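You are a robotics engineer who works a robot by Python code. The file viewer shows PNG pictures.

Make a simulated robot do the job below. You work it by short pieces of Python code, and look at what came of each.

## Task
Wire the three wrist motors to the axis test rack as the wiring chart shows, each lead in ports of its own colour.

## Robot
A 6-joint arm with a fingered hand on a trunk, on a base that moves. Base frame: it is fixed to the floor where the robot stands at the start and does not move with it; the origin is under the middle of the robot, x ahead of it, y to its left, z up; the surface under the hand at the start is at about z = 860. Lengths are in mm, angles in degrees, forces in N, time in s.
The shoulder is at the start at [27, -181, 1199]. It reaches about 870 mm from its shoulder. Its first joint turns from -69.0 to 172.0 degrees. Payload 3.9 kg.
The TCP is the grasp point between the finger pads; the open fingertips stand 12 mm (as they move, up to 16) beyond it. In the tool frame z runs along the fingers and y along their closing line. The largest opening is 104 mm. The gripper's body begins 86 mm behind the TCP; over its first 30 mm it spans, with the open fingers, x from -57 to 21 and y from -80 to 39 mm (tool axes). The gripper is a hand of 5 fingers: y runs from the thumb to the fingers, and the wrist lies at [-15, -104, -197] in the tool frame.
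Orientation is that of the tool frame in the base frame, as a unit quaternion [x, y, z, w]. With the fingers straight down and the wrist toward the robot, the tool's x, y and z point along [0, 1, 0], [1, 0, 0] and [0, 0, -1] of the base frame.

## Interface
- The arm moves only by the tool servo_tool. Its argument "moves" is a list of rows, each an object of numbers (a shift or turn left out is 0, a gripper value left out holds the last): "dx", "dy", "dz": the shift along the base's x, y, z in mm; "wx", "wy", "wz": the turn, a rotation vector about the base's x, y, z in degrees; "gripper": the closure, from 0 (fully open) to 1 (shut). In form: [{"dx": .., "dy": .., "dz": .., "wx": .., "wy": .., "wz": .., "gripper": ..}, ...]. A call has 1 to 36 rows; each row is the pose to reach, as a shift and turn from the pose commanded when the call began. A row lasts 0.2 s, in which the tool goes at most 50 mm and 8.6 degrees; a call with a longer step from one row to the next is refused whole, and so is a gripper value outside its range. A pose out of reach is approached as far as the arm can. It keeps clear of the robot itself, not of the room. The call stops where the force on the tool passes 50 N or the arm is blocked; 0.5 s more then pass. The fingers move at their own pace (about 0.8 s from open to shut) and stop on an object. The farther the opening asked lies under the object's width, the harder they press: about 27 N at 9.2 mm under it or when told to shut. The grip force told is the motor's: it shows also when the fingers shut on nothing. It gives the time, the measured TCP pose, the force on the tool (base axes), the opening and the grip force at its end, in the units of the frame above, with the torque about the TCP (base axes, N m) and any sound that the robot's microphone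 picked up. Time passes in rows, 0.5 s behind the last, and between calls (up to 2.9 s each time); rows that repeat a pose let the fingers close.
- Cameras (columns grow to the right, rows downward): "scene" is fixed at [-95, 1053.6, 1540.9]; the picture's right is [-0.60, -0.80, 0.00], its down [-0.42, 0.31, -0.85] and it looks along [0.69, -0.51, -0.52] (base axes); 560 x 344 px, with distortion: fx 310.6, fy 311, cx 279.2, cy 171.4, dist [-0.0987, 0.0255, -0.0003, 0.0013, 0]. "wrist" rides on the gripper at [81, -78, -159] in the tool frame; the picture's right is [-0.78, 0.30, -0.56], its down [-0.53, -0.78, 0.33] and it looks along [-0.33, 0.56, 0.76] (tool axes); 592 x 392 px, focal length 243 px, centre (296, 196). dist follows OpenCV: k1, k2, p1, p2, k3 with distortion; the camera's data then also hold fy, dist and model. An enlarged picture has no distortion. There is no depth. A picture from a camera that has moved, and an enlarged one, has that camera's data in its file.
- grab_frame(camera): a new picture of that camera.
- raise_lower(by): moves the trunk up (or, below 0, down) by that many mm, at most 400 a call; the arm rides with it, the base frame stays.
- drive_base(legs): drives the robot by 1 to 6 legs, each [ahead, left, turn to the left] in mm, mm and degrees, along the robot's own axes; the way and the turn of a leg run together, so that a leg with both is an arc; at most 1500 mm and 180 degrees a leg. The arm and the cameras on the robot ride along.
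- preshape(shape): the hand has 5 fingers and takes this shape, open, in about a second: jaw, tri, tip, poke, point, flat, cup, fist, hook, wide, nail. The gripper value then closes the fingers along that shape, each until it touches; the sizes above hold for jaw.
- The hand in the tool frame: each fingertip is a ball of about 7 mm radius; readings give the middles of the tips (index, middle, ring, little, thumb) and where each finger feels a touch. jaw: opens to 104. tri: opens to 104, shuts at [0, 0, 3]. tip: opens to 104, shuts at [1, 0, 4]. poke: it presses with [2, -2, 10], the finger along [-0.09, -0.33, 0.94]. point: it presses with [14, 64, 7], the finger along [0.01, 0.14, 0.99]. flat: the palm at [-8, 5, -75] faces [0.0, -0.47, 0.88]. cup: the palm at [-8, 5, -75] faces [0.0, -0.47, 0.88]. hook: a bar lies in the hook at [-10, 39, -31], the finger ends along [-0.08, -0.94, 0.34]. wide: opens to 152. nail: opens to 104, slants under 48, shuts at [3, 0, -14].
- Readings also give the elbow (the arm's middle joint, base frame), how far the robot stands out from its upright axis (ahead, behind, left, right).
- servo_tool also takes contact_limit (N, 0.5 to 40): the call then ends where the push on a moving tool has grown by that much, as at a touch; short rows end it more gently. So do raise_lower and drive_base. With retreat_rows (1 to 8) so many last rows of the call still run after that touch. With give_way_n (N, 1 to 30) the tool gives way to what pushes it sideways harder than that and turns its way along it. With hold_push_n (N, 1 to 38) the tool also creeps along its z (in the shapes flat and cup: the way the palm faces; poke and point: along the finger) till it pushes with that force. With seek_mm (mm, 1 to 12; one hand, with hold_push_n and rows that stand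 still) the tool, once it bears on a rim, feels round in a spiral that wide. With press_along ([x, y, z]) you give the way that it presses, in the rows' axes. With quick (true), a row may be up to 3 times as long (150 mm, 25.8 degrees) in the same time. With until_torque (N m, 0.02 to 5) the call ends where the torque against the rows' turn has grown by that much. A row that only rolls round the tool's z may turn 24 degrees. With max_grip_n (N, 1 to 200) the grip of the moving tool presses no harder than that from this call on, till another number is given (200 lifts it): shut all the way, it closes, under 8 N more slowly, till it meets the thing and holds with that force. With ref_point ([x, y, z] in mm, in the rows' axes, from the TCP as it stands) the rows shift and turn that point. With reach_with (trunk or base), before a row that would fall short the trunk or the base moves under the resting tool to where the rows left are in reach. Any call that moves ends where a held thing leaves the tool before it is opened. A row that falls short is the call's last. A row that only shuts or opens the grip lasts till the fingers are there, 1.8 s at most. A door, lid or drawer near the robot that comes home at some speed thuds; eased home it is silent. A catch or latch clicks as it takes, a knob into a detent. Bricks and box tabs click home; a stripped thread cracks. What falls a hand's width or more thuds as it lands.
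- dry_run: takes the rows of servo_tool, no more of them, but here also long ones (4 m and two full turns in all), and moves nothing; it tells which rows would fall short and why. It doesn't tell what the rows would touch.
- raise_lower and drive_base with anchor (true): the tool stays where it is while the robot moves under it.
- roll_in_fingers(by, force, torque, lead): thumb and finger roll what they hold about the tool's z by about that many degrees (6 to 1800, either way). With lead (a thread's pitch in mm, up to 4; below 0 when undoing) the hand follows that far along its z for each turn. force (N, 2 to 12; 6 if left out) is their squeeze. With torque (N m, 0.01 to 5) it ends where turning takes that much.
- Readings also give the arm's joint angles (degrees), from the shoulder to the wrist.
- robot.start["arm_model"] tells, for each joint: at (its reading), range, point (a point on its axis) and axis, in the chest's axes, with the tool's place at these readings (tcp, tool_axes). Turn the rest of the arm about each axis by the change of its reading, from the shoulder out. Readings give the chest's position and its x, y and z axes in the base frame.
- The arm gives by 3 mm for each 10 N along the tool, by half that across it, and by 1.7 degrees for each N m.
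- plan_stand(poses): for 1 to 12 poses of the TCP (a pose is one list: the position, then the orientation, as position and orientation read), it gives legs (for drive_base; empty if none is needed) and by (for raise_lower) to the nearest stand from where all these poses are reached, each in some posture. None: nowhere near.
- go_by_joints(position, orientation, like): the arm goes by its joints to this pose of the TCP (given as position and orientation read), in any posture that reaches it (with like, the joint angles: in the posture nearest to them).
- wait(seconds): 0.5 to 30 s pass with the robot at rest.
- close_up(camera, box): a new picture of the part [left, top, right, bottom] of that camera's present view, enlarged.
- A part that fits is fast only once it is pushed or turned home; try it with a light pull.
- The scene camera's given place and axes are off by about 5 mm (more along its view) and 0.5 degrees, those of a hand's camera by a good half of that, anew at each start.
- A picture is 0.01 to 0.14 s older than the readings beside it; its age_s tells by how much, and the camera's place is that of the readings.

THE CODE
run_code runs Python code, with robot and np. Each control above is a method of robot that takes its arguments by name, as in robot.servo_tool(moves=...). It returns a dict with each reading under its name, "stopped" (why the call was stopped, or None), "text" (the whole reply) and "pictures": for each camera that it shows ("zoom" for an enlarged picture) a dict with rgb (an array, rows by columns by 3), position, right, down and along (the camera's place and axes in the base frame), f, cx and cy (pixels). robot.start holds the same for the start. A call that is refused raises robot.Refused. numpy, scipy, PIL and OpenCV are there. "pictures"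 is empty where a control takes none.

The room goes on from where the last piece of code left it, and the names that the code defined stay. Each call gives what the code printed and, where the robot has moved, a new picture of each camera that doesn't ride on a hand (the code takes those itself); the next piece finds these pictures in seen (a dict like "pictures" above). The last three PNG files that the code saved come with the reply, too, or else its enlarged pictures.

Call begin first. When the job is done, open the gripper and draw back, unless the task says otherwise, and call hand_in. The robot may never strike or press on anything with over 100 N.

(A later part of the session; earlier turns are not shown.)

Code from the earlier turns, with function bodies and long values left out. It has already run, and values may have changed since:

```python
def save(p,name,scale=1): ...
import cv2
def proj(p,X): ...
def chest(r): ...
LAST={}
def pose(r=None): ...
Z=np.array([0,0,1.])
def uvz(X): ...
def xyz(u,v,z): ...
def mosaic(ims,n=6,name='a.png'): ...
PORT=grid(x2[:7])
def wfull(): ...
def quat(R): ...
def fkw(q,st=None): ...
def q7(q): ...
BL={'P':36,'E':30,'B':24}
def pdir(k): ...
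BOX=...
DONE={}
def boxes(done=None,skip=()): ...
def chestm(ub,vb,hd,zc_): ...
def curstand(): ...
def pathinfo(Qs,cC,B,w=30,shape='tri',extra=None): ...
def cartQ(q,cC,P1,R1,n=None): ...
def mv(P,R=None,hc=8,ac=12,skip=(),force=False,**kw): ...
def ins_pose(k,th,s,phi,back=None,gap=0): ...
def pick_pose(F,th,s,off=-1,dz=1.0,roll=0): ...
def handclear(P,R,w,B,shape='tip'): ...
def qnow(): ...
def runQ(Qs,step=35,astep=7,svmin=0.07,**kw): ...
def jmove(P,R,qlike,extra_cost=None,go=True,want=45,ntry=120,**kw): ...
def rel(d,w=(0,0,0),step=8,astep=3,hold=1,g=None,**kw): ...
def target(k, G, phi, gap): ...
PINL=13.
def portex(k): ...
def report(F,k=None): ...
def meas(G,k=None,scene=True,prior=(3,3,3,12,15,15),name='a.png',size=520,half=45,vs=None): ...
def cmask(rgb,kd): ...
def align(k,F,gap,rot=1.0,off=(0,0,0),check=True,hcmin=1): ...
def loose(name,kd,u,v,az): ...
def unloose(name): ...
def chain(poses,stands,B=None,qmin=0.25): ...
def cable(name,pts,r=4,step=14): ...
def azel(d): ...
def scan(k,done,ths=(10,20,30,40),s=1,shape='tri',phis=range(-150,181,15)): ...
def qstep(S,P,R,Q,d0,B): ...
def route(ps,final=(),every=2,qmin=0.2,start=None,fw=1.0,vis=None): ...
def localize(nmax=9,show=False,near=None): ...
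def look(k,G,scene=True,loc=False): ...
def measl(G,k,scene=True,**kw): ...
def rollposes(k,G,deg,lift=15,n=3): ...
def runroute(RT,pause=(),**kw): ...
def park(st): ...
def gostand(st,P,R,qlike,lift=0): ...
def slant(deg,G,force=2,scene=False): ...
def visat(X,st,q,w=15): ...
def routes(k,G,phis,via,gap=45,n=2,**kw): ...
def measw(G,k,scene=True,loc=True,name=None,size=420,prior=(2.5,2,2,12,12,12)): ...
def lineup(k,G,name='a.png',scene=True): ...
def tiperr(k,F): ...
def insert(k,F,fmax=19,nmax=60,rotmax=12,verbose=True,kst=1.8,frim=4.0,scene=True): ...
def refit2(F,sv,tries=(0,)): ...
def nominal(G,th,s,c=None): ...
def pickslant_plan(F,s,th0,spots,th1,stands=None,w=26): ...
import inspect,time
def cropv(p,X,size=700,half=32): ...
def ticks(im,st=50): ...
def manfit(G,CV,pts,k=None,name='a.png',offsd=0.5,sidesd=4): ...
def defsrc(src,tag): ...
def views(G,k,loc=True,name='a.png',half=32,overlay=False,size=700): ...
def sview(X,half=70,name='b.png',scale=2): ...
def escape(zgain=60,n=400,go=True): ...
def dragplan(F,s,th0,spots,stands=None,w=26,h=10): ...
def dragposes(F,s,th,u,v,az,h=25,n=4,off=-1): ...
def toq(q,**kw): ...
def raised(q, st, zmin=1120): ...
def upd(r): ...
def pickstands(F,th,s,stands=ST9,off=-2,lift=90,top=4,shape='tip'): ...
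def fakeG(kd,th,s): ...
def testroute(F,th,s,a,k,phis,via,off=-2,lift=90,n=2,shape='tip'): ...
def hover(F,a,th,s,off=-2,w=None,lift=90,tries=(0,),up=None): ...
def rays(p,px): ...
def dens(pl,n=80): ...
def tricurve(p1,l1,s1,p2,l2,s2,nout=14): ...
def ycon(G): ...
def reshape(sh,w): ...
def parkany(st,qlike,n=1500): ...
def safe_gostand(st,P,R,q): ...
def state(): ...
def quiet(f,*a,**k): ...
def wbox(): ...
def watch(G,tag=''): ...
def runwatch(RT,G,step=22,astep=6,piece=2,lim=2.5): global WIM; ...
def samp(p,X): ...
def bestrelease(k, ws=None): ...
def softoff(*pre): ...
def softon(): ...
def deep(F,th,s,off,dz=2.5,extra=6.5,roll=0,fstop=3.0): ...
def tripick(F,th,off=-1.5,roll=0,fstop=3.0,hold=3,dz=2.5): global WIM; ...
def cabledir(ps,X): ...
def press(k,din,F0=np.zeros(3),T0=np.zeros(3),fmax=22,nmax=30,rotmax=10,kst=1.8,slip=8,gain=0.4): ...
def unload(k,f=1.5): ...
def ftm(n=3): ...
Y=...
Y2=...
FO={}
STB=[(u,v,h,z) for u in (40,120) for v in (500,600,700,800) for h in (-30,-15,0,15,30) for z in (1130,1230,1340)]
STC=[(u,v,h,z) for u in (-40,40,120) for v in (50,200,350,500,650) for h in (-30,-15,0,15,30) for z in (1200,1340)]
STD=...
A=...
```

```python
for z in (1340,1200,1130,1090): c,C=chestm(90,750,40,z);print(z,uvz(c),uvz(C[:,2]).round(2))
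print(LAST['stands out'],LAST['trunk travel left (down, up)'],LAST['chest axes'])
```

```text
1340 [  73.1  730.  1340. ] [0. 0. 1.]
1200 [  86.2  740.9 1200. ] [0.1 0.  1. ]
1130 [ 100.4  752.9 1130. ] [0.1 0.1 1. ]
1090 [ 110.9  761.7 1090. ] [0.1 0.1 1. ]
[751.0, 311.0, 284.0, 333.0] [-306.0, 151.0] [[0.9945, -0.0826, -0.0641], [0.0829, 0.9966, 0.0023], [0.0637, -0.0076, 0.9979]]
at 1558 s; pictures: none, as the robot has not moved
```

```python
softon();A,_,_=pickstands(FO['o2a'],23,1,stands=[(90,800,40,1130),(90,775,40,1110)],shape='tri',top=3);a=A[0]
reshape('tri',38)
F=hover(FO['o2a'],a,23,1,off=-2,w=38);mosaic(F['ims']);p=wfull();save(p,'b.png',2);print(curstand(),chest(LAST),chestm(*curstand()))
```

```text
th 23 s 1 (21.6, 'Lo2b0', 0) 2
    (90, 775, 40, 1110) 1.14 [-36.0, 114.0, 72.0, -12.0, 77.0, 86.0]
    (90, 800, 40, 1130) 1.01 [-41.0, 113.0, 69.0, -12.0, 78.0, 82.0]
stand [  90.2  771.2   40.  1201.7]
path n 42 bad 0 hand 140 arm 35 self 105 sv 0.03 uvz [ 675.  708. 1058.] [ 874. 1081. 1353.] q [-36. 120.  66. -10.  87.  91.]
Traceback (most recent call last):
  File "code113", line 18, in gostand
    _gs(st,P,R,qlike,lift)
    ~~~^^^^^^^^^^^^^^^^^^^
  File "code48", line 7, in gostand
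    jmove(P+Z*(dz+lift),R,qlike);trunk(st[3]);mv(P,R)
    ~~~~~^^^^^^^^^^^^^^^^^^^^^^^
  File "code25", line 93, in jmove
    runQ(Qs,**kw);goto(P,R)
    ~~~~^^^^^^^^^
  File "code25", line 83, in runQ
    P,R=fkw(q7(Qs[j]));r=upd(robot.go_by_joints(position=P.tolist(),orientation=quat(R),like=q7(Qs[j]).tolist()));i=j
                             ~~~~~~~~~~~~~~~~~~^^^^^^^^^^^^^^^^^^^^^^^^^^^^^^^^^^^^^^^^^^^^^^^^^^^^^^^^^^^^^^^^^
Refused: it found no way there; nothing moved
at 1572 s; pictures: scene
```

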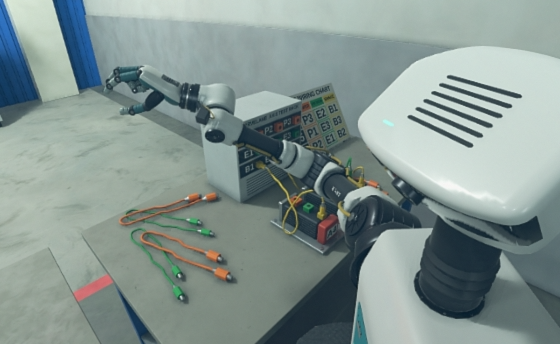

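```python
print(qnow(),uvz(pose()[0]),BOX['table2'],curstand())
P,R=pick_pose(FO['o2a'],23,1,off=-2);dz=curstand()[3]-1110
Qs,I=jmove(P+Z*(90+dz),R,a['qs'][0],go=False)
for q,Pp,sv,dt in list(zip(Qs,I['P'],I['sv'],I['det']))[::2]: print(q.round(),uvz(Pp).round(),round(sv,2),np.sign(dt))
```

```text
[ 32.1  72.2 111.1  49.3 -19.7  29.2] [ 792.6  817.  1342.4] ([398, 1050, 820], [1086, 2000, 860]) (np.float64(90.1970024199539), np.float64(771.1218585635183), np.float64(39.991306257963075), 1201.3)
path n 23 bad 0 hand 132 arm 31 self 205 sv 0.02 uvz [ 675.  708. 1058.] [ 821.  816. 1345.] q [-36. 120.  67.  -9.  86.  91.]
[ 32.  72. 111.  49. -20.  29.] [ 789.  816. 1345.] 0.08 -1.0
[ 26.  77. 107.  44. -10.  35.] [ 808.  799. 1334.] 0.04 -1.0
[ 20.  81. 103.  39.  -0.  40.] [ 818.  788. 1322.] 0.03 -1.0
[14. 85. 99. 33.  9. 46.] [ 821.  783. 1306.] 0.03 -1.0
[ 7. 90. 95. 28. 19. 52.] [ 817.  783. 1285.] 0.05 -1.0
[ 1. 94. 91. 23. 28. 57.] [ 807.  786. 1258.] 0.08 -1.0
[-5. 99. 87. 17. 38. 63.] [ 793.  789. 1224.] 0.11 -1.0
[-11. 103.  83.  12.  48.  69.] [ 773.  787. 1185.] 0.15 -1.0
[-17. 107.  79.   7.  57.  74.] [ 750.  778. 1146.] 0.18 -1.0
[-23. 112.  75.   1.  67.  80.] [ 725.  761. 1108.] 0.21 -1.0
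[-30. 116.  71.  -4.  77.  86.] [ 699.  737. 1078.] 0.24 -1.0
[-36. 120.  67.  -9.  86.  91.] [ 675.  708. 1058.] 0.26 -1.0
at 1572 s; pictures: none, as the robot has not moved
```

```python
def trygbj(Qs,idx):
    for j in idx:
        P,R=fkw(q7(Qs[j]))
        try: r=upd(robot.go_by_joints(position=P.tolist(),orientation=quat(R),like=q7(Qs[j]).tolist()));print('ok',j,qnow(),r['stopped']);return j
        except robot.Refused as e: print(j,e)
j=trygbj(Qs,(12,14,10,8))
if j is None: runQ(Qs[:14],svmin=0.0,step=20,astep=4);print(qnow())
```

```text
12 it found no way there; nothing moved
14 it found no way there; nothing moved
10 it found no way there; nothing moved
8 it found no way there; nothing moved
[ -6.7 100.1  85.4  12.5  42.4  67.1]
at 1575 s; pictures: scene
```

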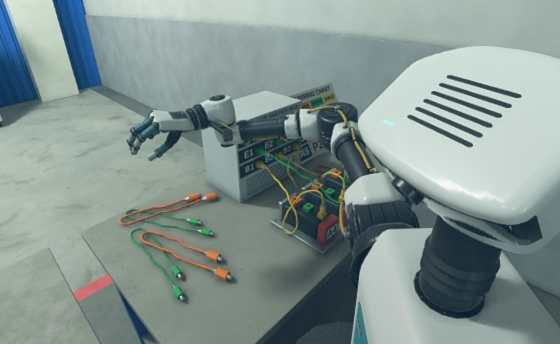

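```python
src=inspect.getsource(runQ)
old="P,R=fkw(q7(Qs[j]));r=upd(robot.go_by_joints(position=P.tolist(),orientation=quat(R),like=q7(Qs[j]).tolist()));i=j"
new="""P,R=fkw(q7(Qs[j]))
            try: r=upd(robot.go_by_joints(position=P.tolist(),orientation=quat(R),like=q7(Qs[j]).tolist()))
            except robot.Refused:
                if (d[i:j+1]*d[i]<=0).any() or svmin==0: raise
                runQ(Qs[i:j+1],svmin=0.0,step=20,astep=4);r=LAST
            i=j"""
assert old in src;defsrc(src.replace(old,new),'runQ')
F=hover(FO['o2a'],a,23,1,off=-2,w=38);mosaic(F['ims']);p=wfull();save(p,'b.png',2);print(curstand(),uvz(chest(LAST)[0]),uvz(chest(LAST)[1][:,2]),uvz(chestm(*curstand())[0]),qnow())
```

```text
stand [  90.2  771.1   40.  1201.3]
path n 10 bad 0 hand 133 arm 68 self 205 sv 0.13 uvz [ 675.  708. 1058.] [ 780.  790. 1208.] q [-36. 120.  67.  -9.  86.  91.]
refit [671.3 703.9 872.2] (-164.4, 0.1) d [ 1.2  3.2 -0.1 -5.7 -0.1  1.3] cost 13
(np.float64(90.1970024199539), np.float64(771.1218585635183), np.float64(39.991306257963075), 1107.4) [ 105.6  779.4 1107.4] [0.1 0.1 1. ] [ 106.4  778.8 1107.4] [-28.6 113.   73.5 -17.2  80.1  91.4]
at 1584 s; pictures: scene, a.png, b.png
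```

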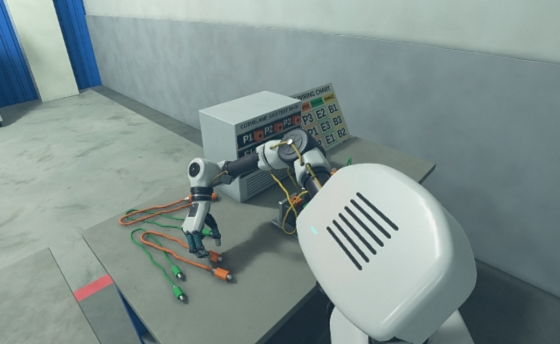

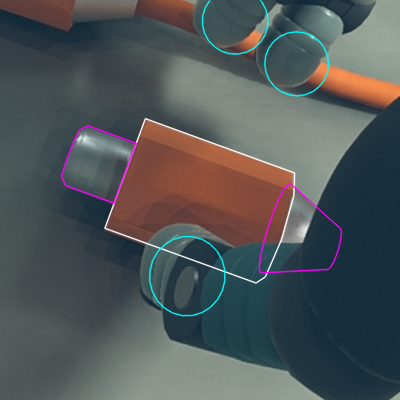

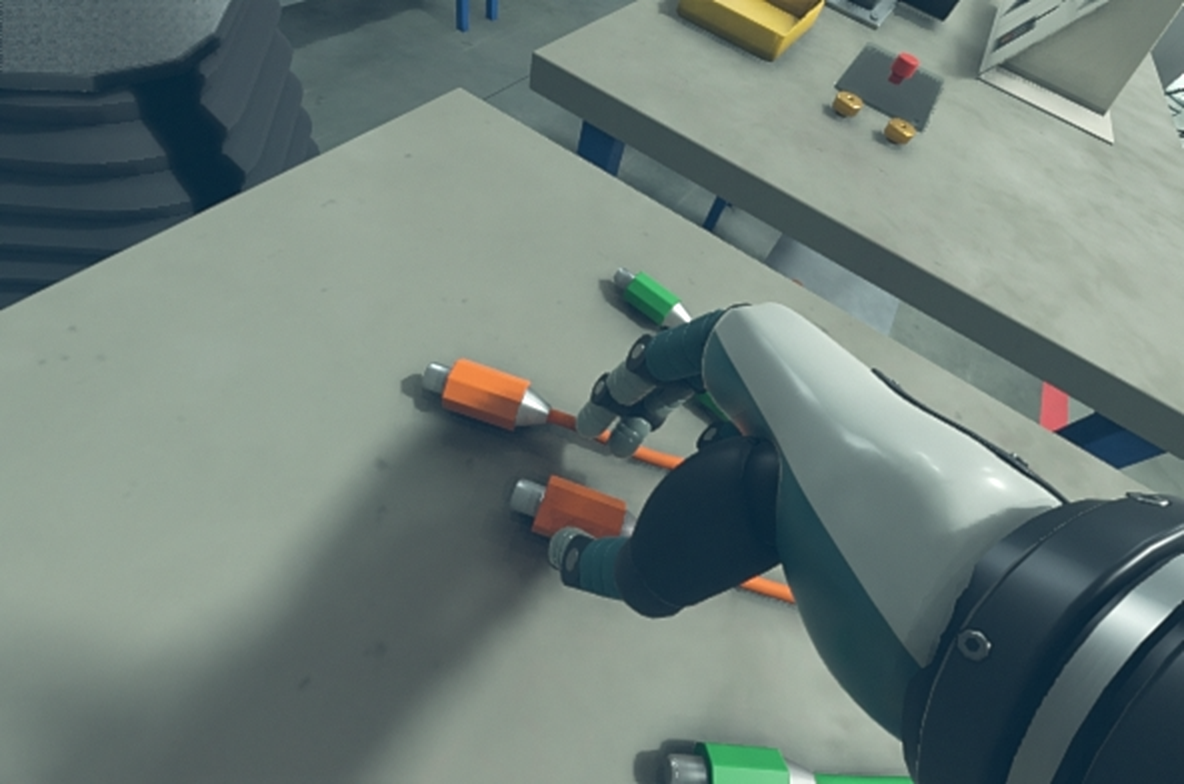

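```python
G=tripick(F,23,off=-2,roll=-2,fstop=1.0,dz=1.5,hold=4)
```

```text
down: z 877.0 (aim 876.7) left 0.0 F [ 0.1 -0.2 -0.2] 
  deeper by 3.0 F 1.4 z 875.6
gf 19.1 w 17.9 I [ 8.2 14.9  4. ] M [-8.4 15.8  3. ] T [  0.6 -18.5   3.2] [0.07, -0.64, 1.81] ['touch: [[9.0, 11.6, 3.7], [-9.2, 11.7, 4.2], -, -, [-0.3, -13.7, 3.0]]']
  lift ct [ 3.1 -1.7  3.8] th 23 side -3 beyond [ 1.8 -5.1 -0.4] gf 18 F [-0.9  0.5 -0.6] cost 95
  later ct [ 3.  -1.7  4.1] th 23 side -3 beyond [ 2.1 -4.8 -0.1] gf 19 F [-0.6  0.7 -0.9] cost 97
gf 19.0 w 18.0 I [ 8.2 14.9  4. ] M [-7.8 15.5  4.7] T [  0.6 -18.5   3.2] ['touch: [[9.4, 10.9, 4.8], [-9.0, 11.7, 3.1], -, -, [-0.2, -13.3, 2.7]]']
at 1599 s; pictures: scene, a.png
```

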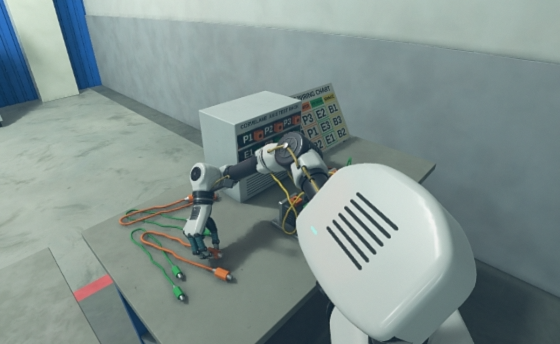

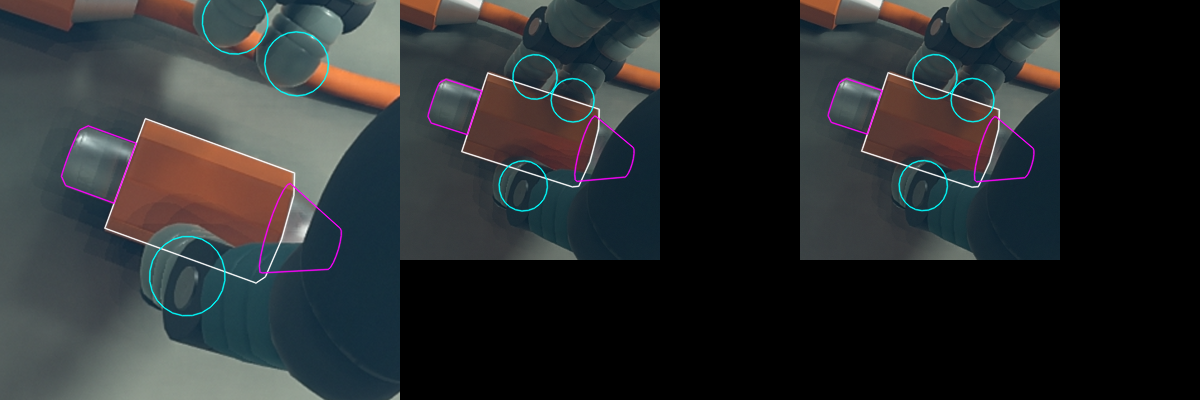

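```python
rel([0,0,75],step=12,hold=2);G=watch(G,'up')
softoff('A5B','E1','A6B');unloose('o2b')
RTs=routes('A5P',G,(80,90),via=[(660,600,1050),(630,420,1100),(610,320,1085)],gap=70)
for ph in RTs: print(ph,RTs[ph]['sc'])
cabledir(RTs[90]['ps'],xyz(800,700,880))
```

```text
up ct [ 1.4 -1.   5.9] th 20 side -4 beyond [ 4.1 -2.   1.9] gf 19 F [-0.3 -0.3 -0.5] cost 102
carry phi 80 turn 106 hand (56.2, 'rack', 49)
route 0.86 path 0.48 final 0.92 [(0, [125.0, 800.0, 30.0, 1200.0]), (2, [80.0, 650.0, 30.0, 1270.0]), (4, [125.0, 350.0, 30.0, 1200.0])] [-43. 104.  96.   5.  74. -31.]
   home (5.5, 'plugA6E', 36) seen True
carry phi 90 turn 110 hand (46.9, 'rack', 49)
route 0.74 path 0.50 final 0.77 [(0, [125.0, 800.0, 30.0, 1200.0]), (2, [20.0, 500.0, 42.0, 1200.0]), (4, [125.0, 425.0, 30.0, 1200.0])] [-47. 104.  81.  -2.  94. -36.]
   home (13.5, 'A5E', 2) seen True
80 0.860137658311176
90 0.7438129548337203
   [ 669.  652. 1007.] anchor in tool [-0.8 -0.2  0.5] pin [-0.9 -0.4 -0.2] z [-0.2  0.1 -1. ]
   [ 660.  600. 1050.] anchor in tool [-0.7 -0.2  0.7] pin [-0.8 -0.5 -0.4] z [-0.1  0.2 -1. ]
   [ 645.  510. 1075.] anchor in tool [-0.5 -0.2  0.8] pin [-0.6 -0.5 -0.7] z [ 0.   0.5 -0.9]
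   [ 630.  420. 1100.] anchor in tool [-0.2 -0.3  0.9] pin [-0.3 -0.3 -0.9] z [ 0.1  0.7 -0.7]
   [ 620.  370. 1092.] anchor in tool [-0.1 -0.3  0.9] pin [-0.2 -0.2 -0.9] z [ 0.   0.8 -0.6]
   [ 610.  320. 1085.] anchor in tool [-0.  -0.4  0.9] pin [-0.1 -0.1 -1. ] z [ 0.   0.9 -0.4]
   [ 609.  309. 1073.] anchor in tool [ 0.  -0.4  0.9] pin [-0.  -0.1 -1. ] z [-0.   0.9 -0.4]
   [ 607.  297. 1061.] anchor in tool [ 0.  -0.4  0.9] pin [-0. -0. -1.] z [-0.   0.9 -0.3]
at 1601 s; pictures: scene, 2000_zoom.png
```

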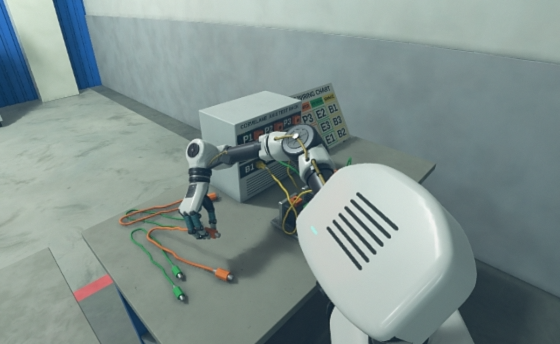

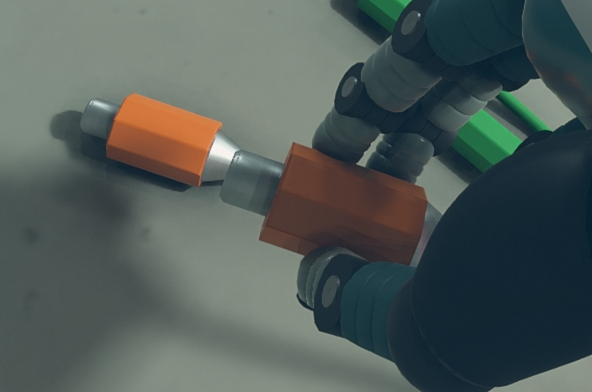

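```python
p=G['vs'][0];m=cmask(p['rgb'],'P');mosaic([np.asarray(p['rgb']),(np.dstack([m]*3)*255).astype('uint8')])
im=np.asarray(p['rgb']).astype(float)
for (x,y) in ((300,165),(350,190),(410,200),(400,245),(280,230),(170,130),(340,130),(340,280),(100,300),(450,330)): c=im[y-1:y+2,x-1:x+2].reshape(-1,3).mean(0);s_=c.sum()+20;print((x,y),c.round(),'a %.2f b %.2f'%((c[0]-c[1])/s_,(c[1]-c[2])/s_))
RTs.update(routes('A5P',G,(85,),via=[(660,600,1050),(630,420,1100),(610,320,1085)],gap=70))
```

```text
(300, 165) [99. 62. 50.] a 0.16 b 0.05
(350, 190) [84. 56. 49.] a 0.14 b 0.03
(410, 200) [98. 63. 52.] a 0.15 b 0.05
(400, 245) [62. 50. 49.] a 0.07 b 0.00
(280, 230) [79. 53. 48.] a 0.13 b 0.03
(170, 130) [207. 116.  60.] a 0.22 b 0.14
(340, 130) [49. 64. 66.] a -0.07 b -0.01
(340, 280) [37. 54. 62.] a -0.10 b -0.05
(100, 300) [76. 85. 82.] a -0.04 b 0.01
(450, 330) [17. 38. 50.] a -0.17 b -0.10
carry phi 85 turn 108 hand (51.6, 'rack', 49)
route 0.71 path 0.52 final 0.74 [(0, [125.0, 800.0, 30.0, 1200.0]), (2, [20.0, 500.0, 42.0, 1200.0]), (4, [125.0, 350.0, 30.0, 1200.0])] [-48. 110.  93.   8.  79. -36.]
   home (9.6, 'plugA6E', 36) seen True
at 1601 s; pictures: a.png
```

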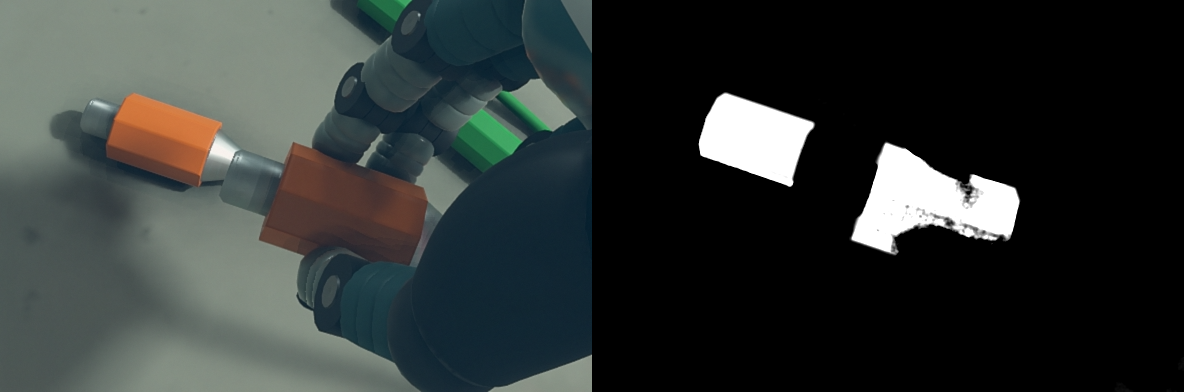

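```python
src=inspect.getsource(cmask).replace("gate=cl((b+0.0)/0.025);lo=0.12","gate=cl((b-0.25*(a-0.15))/0.015)*cl((a-0.3*b-0.005)/0.025);lo=0.09");defsrc(src,'cmask')
G=runwatch(RTs[85],G,lim=3.5)
upd(robot.wait(seconds=1));print(state())
G,CV=views(G,'A5P',loc=True,half=50)
p=sview(xyz(640,480,940),80,scale=2.4,name='c.png')
```

```text
start ct [ 1.7 -1.   5.5] th 22 side -3 beyond [ 3.8 -2.7  1.4] gf 19 F [-0.3 -0.3 -0.5] cost 40
follow: hand 51 arm 28 self 184 sv 0.17 mg 13
  0 ct [ 1.9 -1.1  4.9] th 20 side -2 beyond [ 2.7 -2.5  0.9] gf 27 F [-0.6  0.1 -1. ] cost 37
follow: hand 60 arm 52 self 175 sv 0.12 mg 11
  2 ct [ 2.8 -1.6  3.8] th 17 side -2 beyond [ 1.6 -3.  -0.2] gf 27 F [-0.  -0.1 -0.1] cost 33
follow: hand 68 arm 67 self 188 sv 0.17 mg 16
  4 ct [ 0.8 -1.1  4.5] th 15 side -4 beyond [ 1.8 -2.9  1.7] gf 27 F [ 0.5  0.3 -0.6] cost 46
follow: hand 68 arm 70 self 229 sv 0.16 mg 32
  6 ct [ 0.3 -1.4  4.9] th 14 side -8 beyond [ 4.4 -2.2  2.7] gf 27 F [ 0.5 -0.7 -1.2] cost 53
  8 ct [ 0.1 -1.4  5.2] th 15 side -8 beyond [ 4.8 -2.   3. ] gf 27 F [ 0.5 -0.7 -1.2] cost 54
gf 27.0 w 16.5 I [10.7 13.6  3. ] M [-9.9 15.3  3.4] T [ -0.6 -18.1   2.9]
  loc ['A6P', 'A5E', 'A4P'] tcp shift [ 0.6 -0.6  0.8] sd [0.6 0.5 0.4] rms 0.05
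  view 0 {'top': [569.0, 415.0], 'base': [484.0, 390.0], 'tip': [162.0, 294.0]} port [-325.  123.]
  view 1 {'top': [365.0, 146.0], 'base': [359.0, 229.0], 'tip': [338.0, 507.0]} port [306. 925.]
  predicted gap 70.3 err [ 1.8 -2.7  0. ]
at 1633 s; pictures: scene, a.png, b.png, c.png
```

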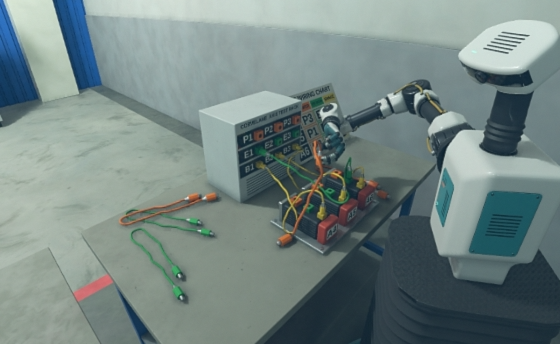

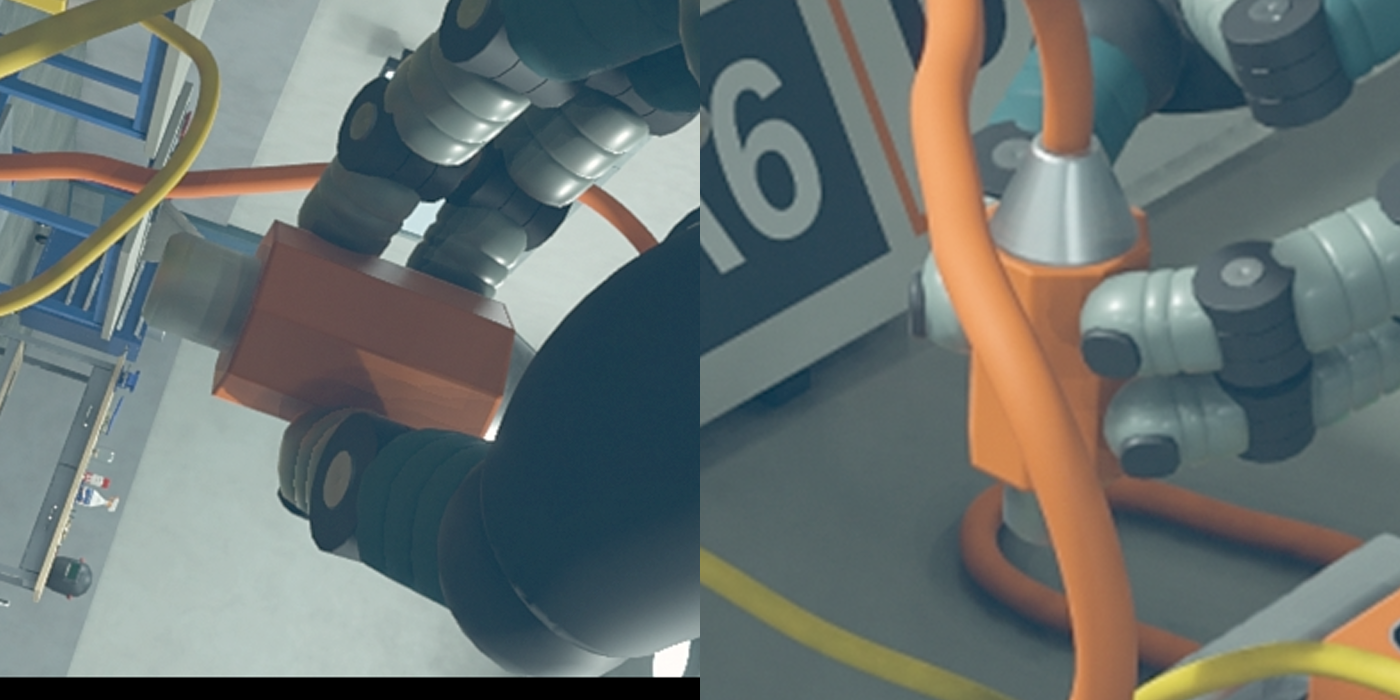

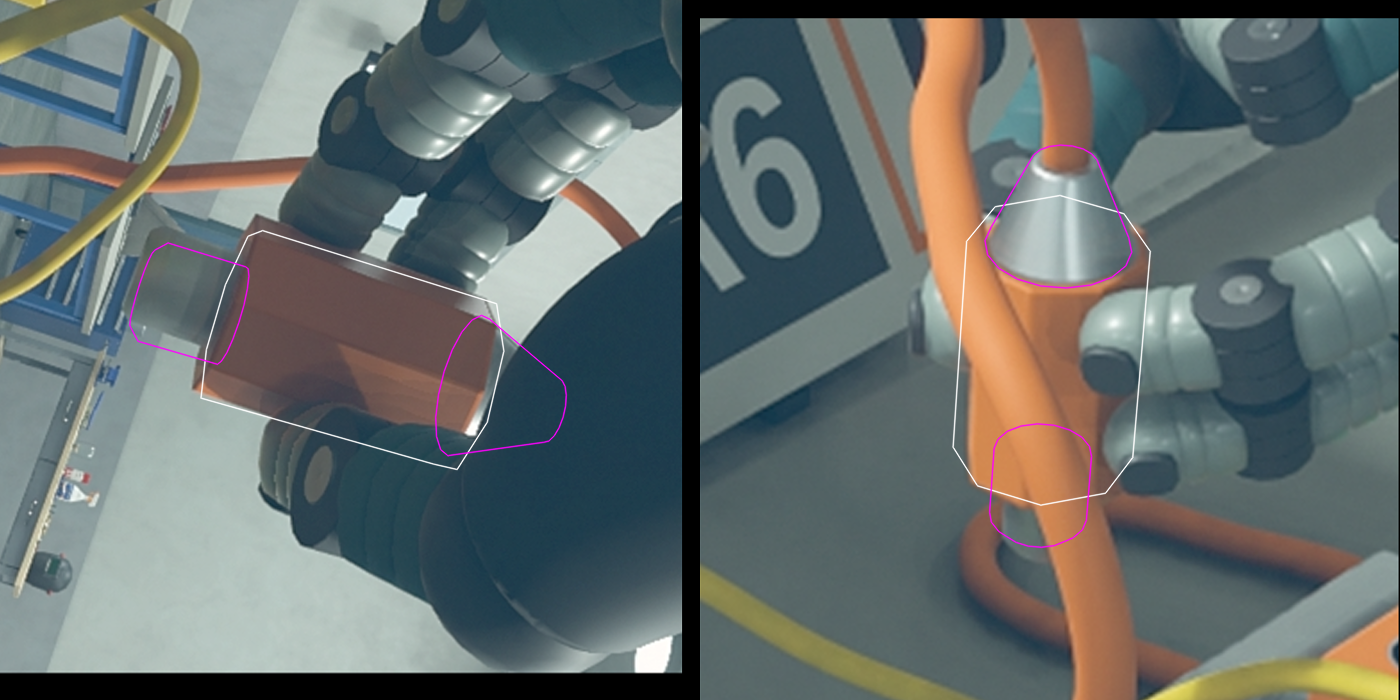

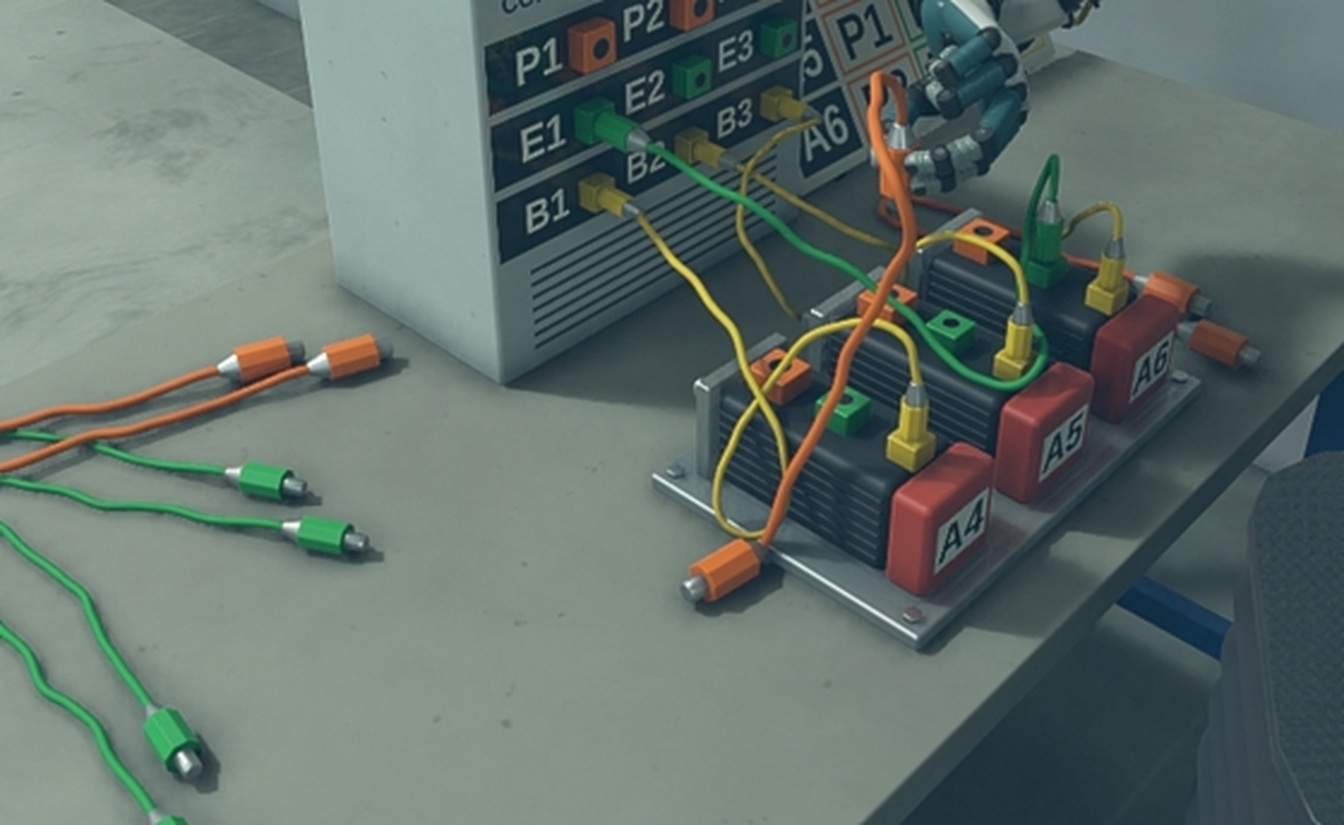

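```python
G=manfit(G,CV,[(0,'tip',160,275,0.4),(0,'face',243,305,0.4),(1,'top',368,152,0.3),(1,'base',365,236,0.5),(1,'tip',338,521,0.5)],'A5P',sidesd=30,offsd=0.7)
for phi in (80,85,90,95,100):
    P1,R1=target('A5P',G,phi,-13);Q=cartQ(qnow(),chest(LAST),P1,R1);print(phi,handclear(P1,R1,20,boxes(skip=('A5P',)),'tri'),None if Q is None else (Q[-1].round(),pathinfo(Q,chest(LAST),boxes())['arm'].min().round()))
```

```text
in hand c [1.2 0.6 6.3] theta 16.5 side -6.7 | sd [1.  1.  0.7 0.9 0.5] cost 2
  tip-port uvz [-0.2 -0.8 69.3] axis [   4.   -7. -100.] tilt 4.8
   res [-0.7  0.8  0.9 -0.1  0.3 -0.1 -0.8  0.2  0.9  0.5] off [0.7 0.2 0.4]
80 (4.6, 'plugA6E', 36) (array([-48., 106.,  93.,  11.,  79., -36.]), np.float64(39.0))
85 (9.9, 'plugA6E', 36) (array([-52., 112.,  90.,  13.,  85., -40.]), np.float64(43.0))
90 (14.9, 'A5E', 2) (array([-56., 117.,  86.,  14.,  91., -43.]), np.float64(40.0))
95 (16.5, 'A5E', 2) (array([-59., 121.,  82.,  15.,  96., -46.]), np.float64(26.0))
100 (15.9, 'plugB3', 49) (array([-63., 125.,  77.,  15., 101., -49.]), np.float64(9.0))
at 1633 s; pictures: a.png
```

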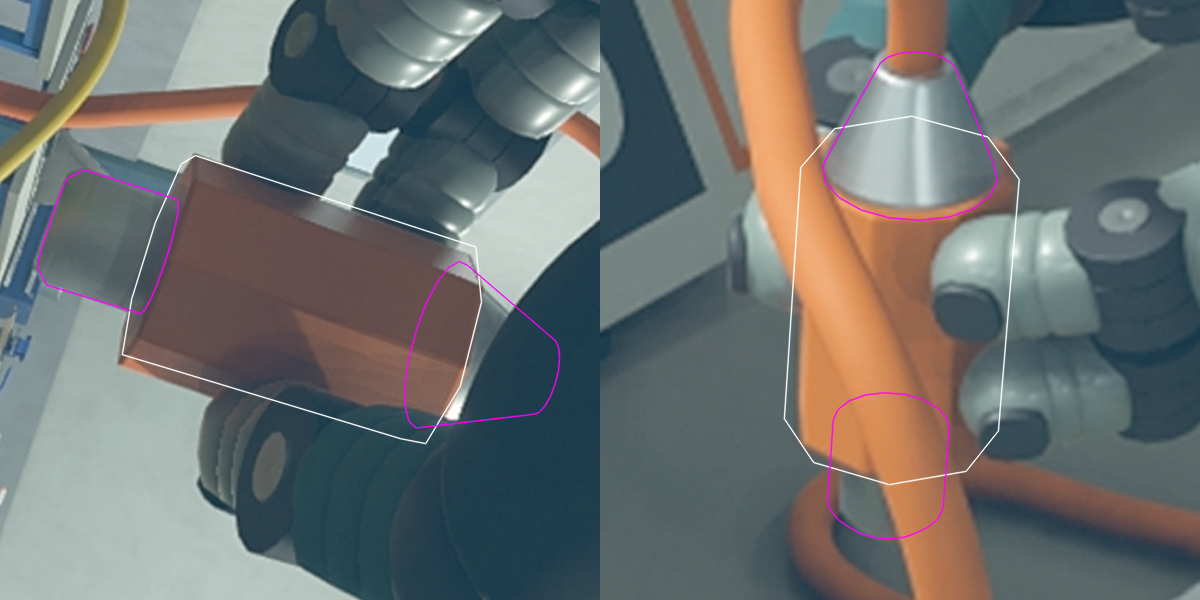

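```python
def wristfit(G,k=None,prior=(2,1.0,1.2,20,5,6)):
    F=quiet(meas,G,k,vs=G['vs'][:1],name=None,prior=prior);F['vs']=G['vs'];report(F,k);return F
G1=wristfit(G,'A5P')
P1,R1=target('A5P',G1,88,22);mv(P1,R1,hc=3,step=12,astep=3);upd(robot.wait(seconds=0.5));print(state(),uvz(LAST['mean force']))
G,CV=views(G1,'A5P',loc=True,half=50)
```

```text
in hand c [ 0.5 -0.3  6.8] theta 15.1 side -6.1 | sd [0.2 0.1 1.  1.5 0.9 0.4] cost 55
  tip-port uvz [-0.2 -1.  69.3] axis [   3.   -9. -100.] tilt 5.7
gf 27.3 w 15.7 I [ 7.9 14.1  4.4] M [-9.8 14.8  4.1] T [ -0.6 -18.1   2.9] [-0.2  0.1 -0.1]
  loc [] tcp shift [0. 0. 0.] sd [9. 9. 9.] rms 0.00
  view 0 {'top': [569.0, 423.0], 'base': [483.0, 395.0], 'tip': [164.0, 288.0]} port [ 11. 253.]
  view 1 {'top': [366.0, 137.0], 'base': [360.0, 223.0], 'tip': [337.0, 515.0]} port [311. 640.]
  predicted gap 21.2 err [-1.5 -2.   0. ]
at 1635 s; pictures: scene, a.png, b.png
```

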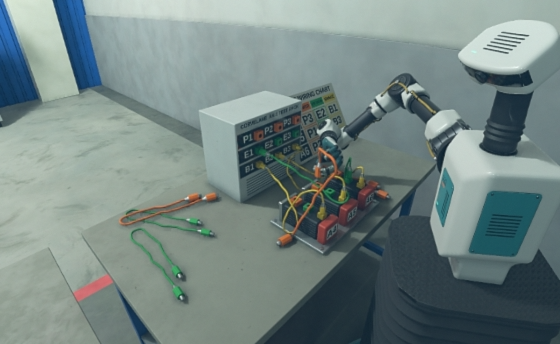

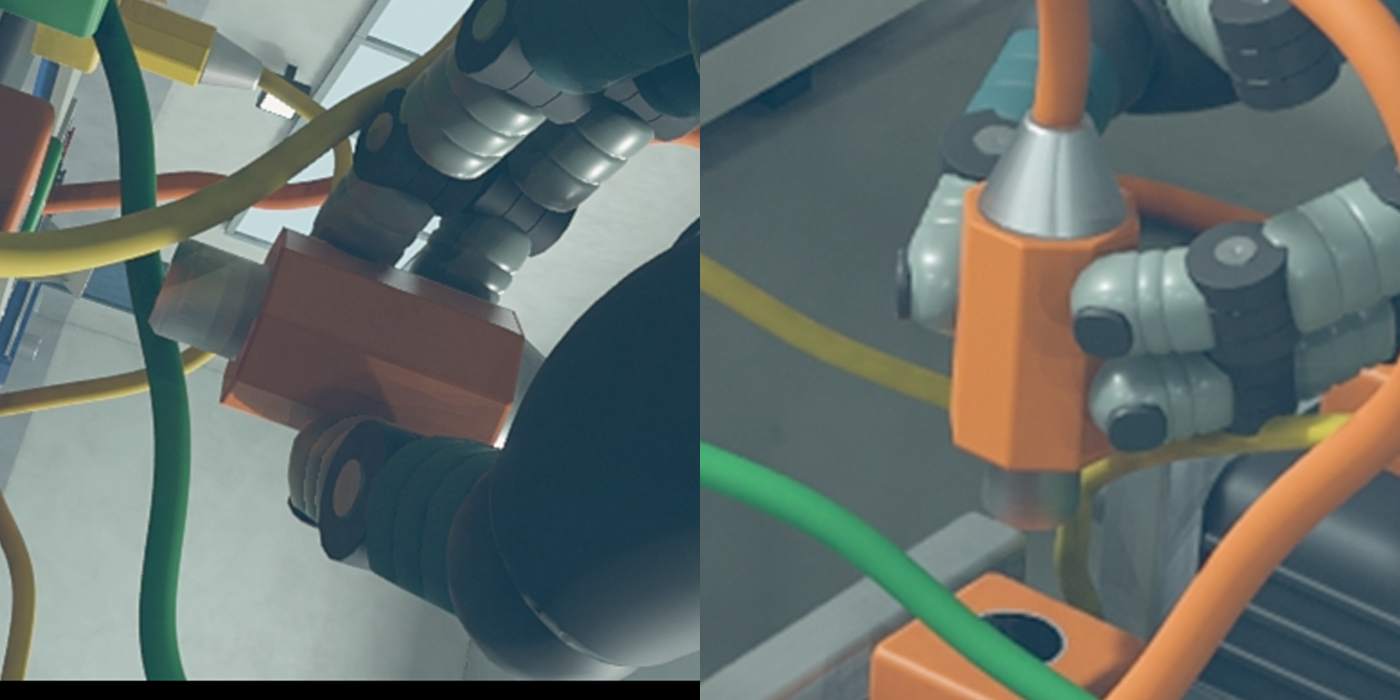

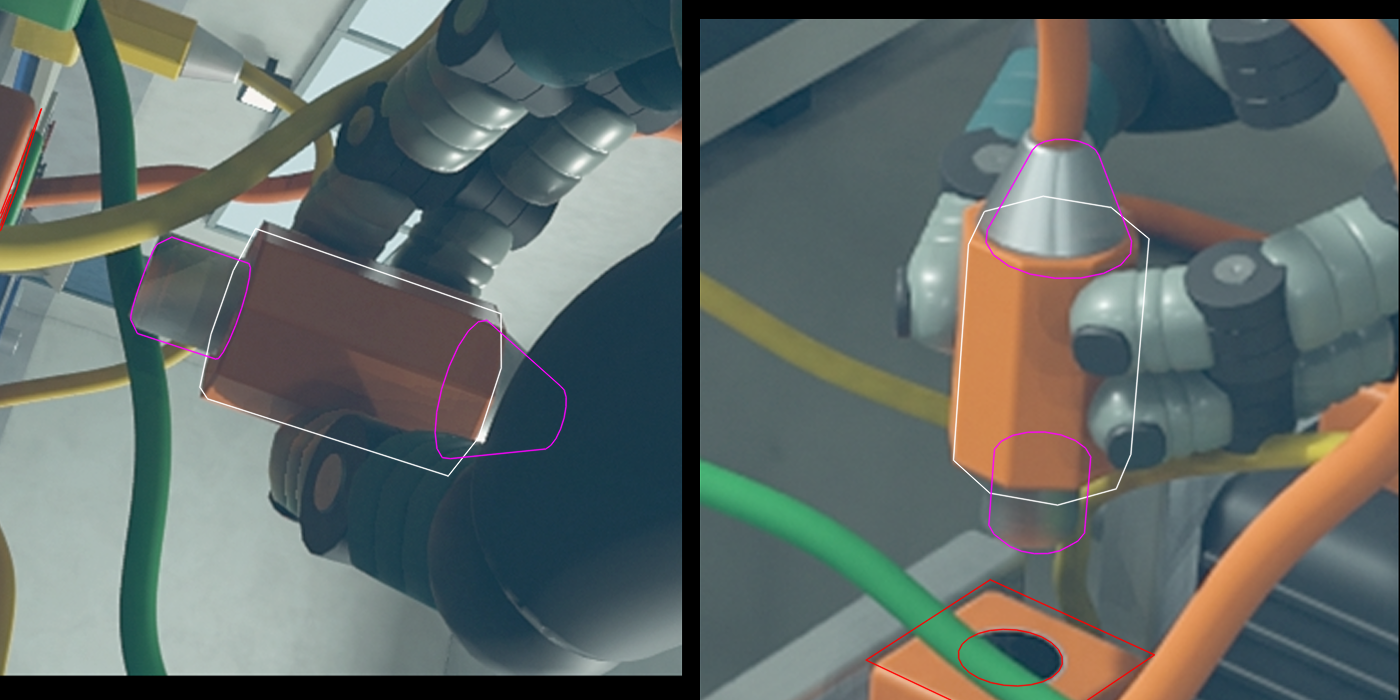

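```python
G=measw(G,'A5P',True,loc=False,prior=(2.5,2,2,20,6,6));align('A5P',G,6);G=measw(G,'A5P',True,loc=False,prior=(2.5,2,2,20,6,6),name='a.png',size=700);print(state(),uvz(LAST['mean force']))
```

```text
in hand c [-0.9 -0.1  7.9] theta 17.3 side -4.2 | sd [0.2 0.1 0.9 1.4 0.6 0.3] cost 114
  tip-port uvz [-1.9  0.4 23.7] axis [  -3.    3. -100.] tilt 2.3
    off [ 0.6 -0.2  1.4]
  align turn 2.3 shift [  1.    0.6 -17.4] | home: hand (11.0, 'plugA6E', 36) arm 44 mg 13 sv 0.22
in hand c [-1.4 -1.1  8.3] theta 17.6 side -5.7 | sd [0.2 0.1 1.1 1.6 0.6 0.3] cost 154
  tip-port uvz [1.8 0.2 6.1] axis [   2.    1. -100.] tilt 1.5
    off [-0.3 -1.1  1.2]
gf 18.4 w 14.8 I [ 9.3 13.4  4. ] M [-9.5 15.2  3.2] T [ -2.2 -18.6   3.2] [-0.4  0.2 -0. ]
at 1636 s; pictures: scene, a.png
```

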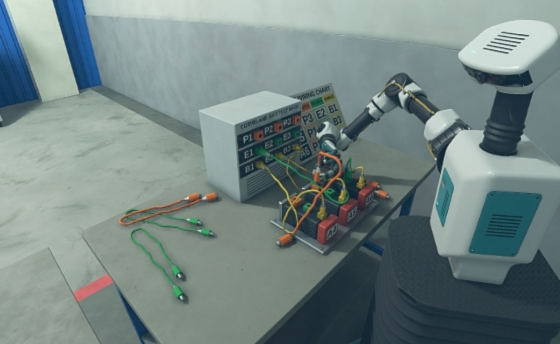

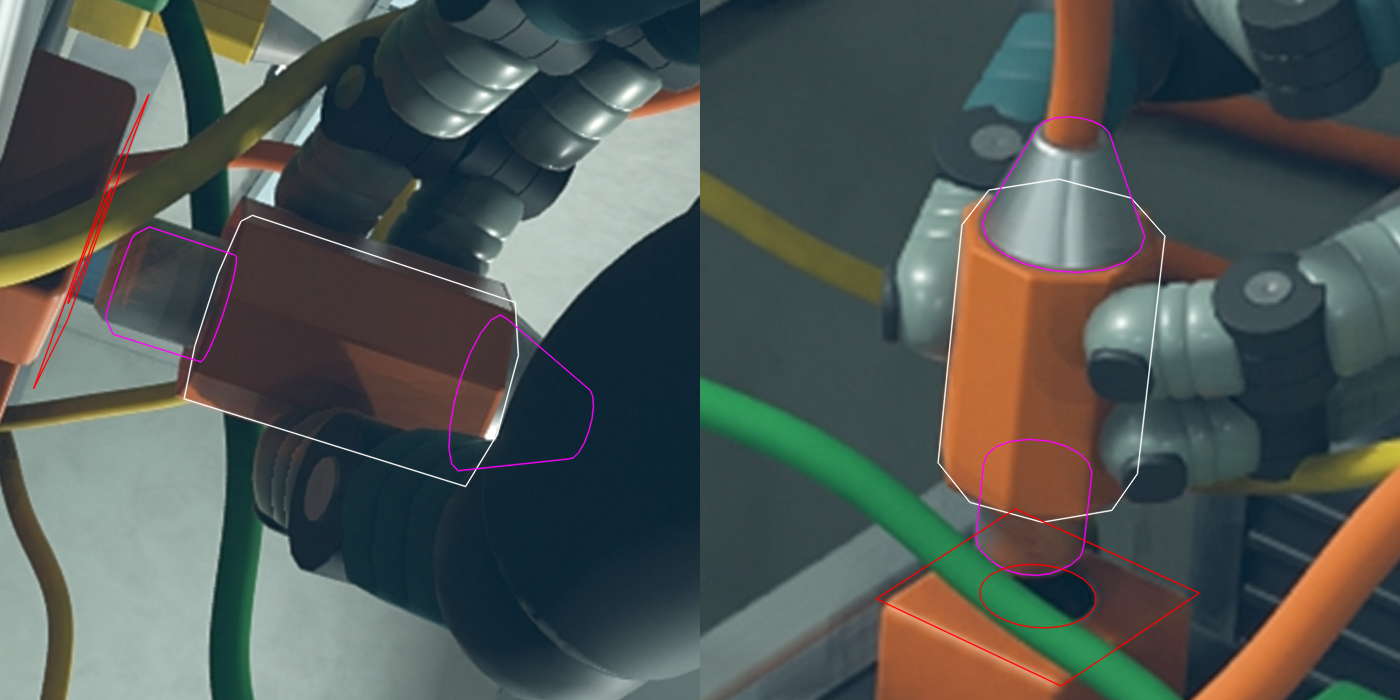

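```python
def tipviews(k,G,half=26,size=700,name='a.png'):
    X=PORT[k]-pdir(k)*5;CV=[cropv(p,X,size,half) for p in G['vs']];ims=[]
    for i,q in enumerate(CV):
        im=(255*(q['rgb']/255.)**0.8).astype('uint8').copy();c=G['c']-(G['off'] if i==0 else 0);tip=c+G['R'][:,0]*(BL[G['kd']]/2+PINL)
        a,b=proj(q,PORT[k]-pdir(k)*25),proj(q,PORT[k]+pdir(k)*15);cv2.line(im,tuple(a.astype(int)),tuple(b.astype(int)),(255,0,0),1,cv2.LINE_AA)
        for X_,cl in portex(k): cv2.polylines(im,[(np.atleast_2d(proj(q,X_))*8).astype(np.int32)],True,cl,1,cv2.LINE_AA,3)
        cv2.drawMarker(im,tuple(proj(q,tip).astype(int)),(255,0,255),0,14,1);print(i,'tip',proj(q,tip).round(),'port',proj(q,PORT[k]).round());ims.append(im)
    mosaic(ims,name=name);return CV
CV=tipviews('A5P',G)
```

```text
0 tip [337. 381.] port [286. 327.]
1 tip [329. 330.] port [346. 406.]
at 1636 s; pictures: a.png
```

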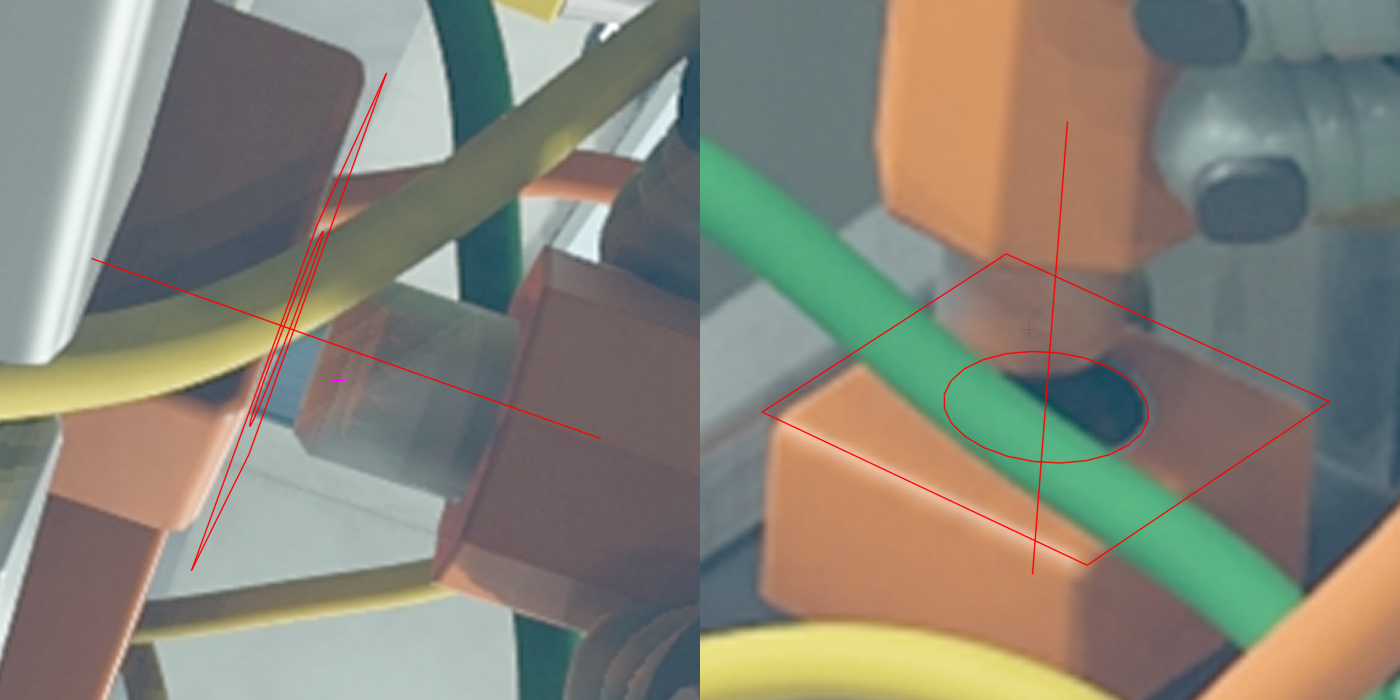

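```python
rel(xyz(-2.9,1.2,-1.5),step=2,hold=2)
G=measw(G,'A5P',True,loc=False,prior=(2.5,2,2,20,6,6));CV=tipviews('A5P',G);print(state(),uvz(LAST['mean force']))
```

```text
in hand c [-2.2 -1.1  9. ] theta 16.5 side -6.2 | sd [0.2 0.2 1.1 2.3 0.6 0.3] cost 155
  tip-port uvz [-1.4  1.   4.8] axis [   3.   -1. -100.] tilt 1.9
    off [-1.1 -0.7  0. ]
0 tip [345. 354.] port [286. 328.]
1 tip [357. 364.] port [346. 406.]
gf 18.4 w 14.9 I [ 9.3 13.4  4. ] M [-9.5 15.2  3.2] T [ -2.2 -18.6   3.2] [-0.2  0.2 -0.1]
at 1637 s; pictures: scene, a.png
```

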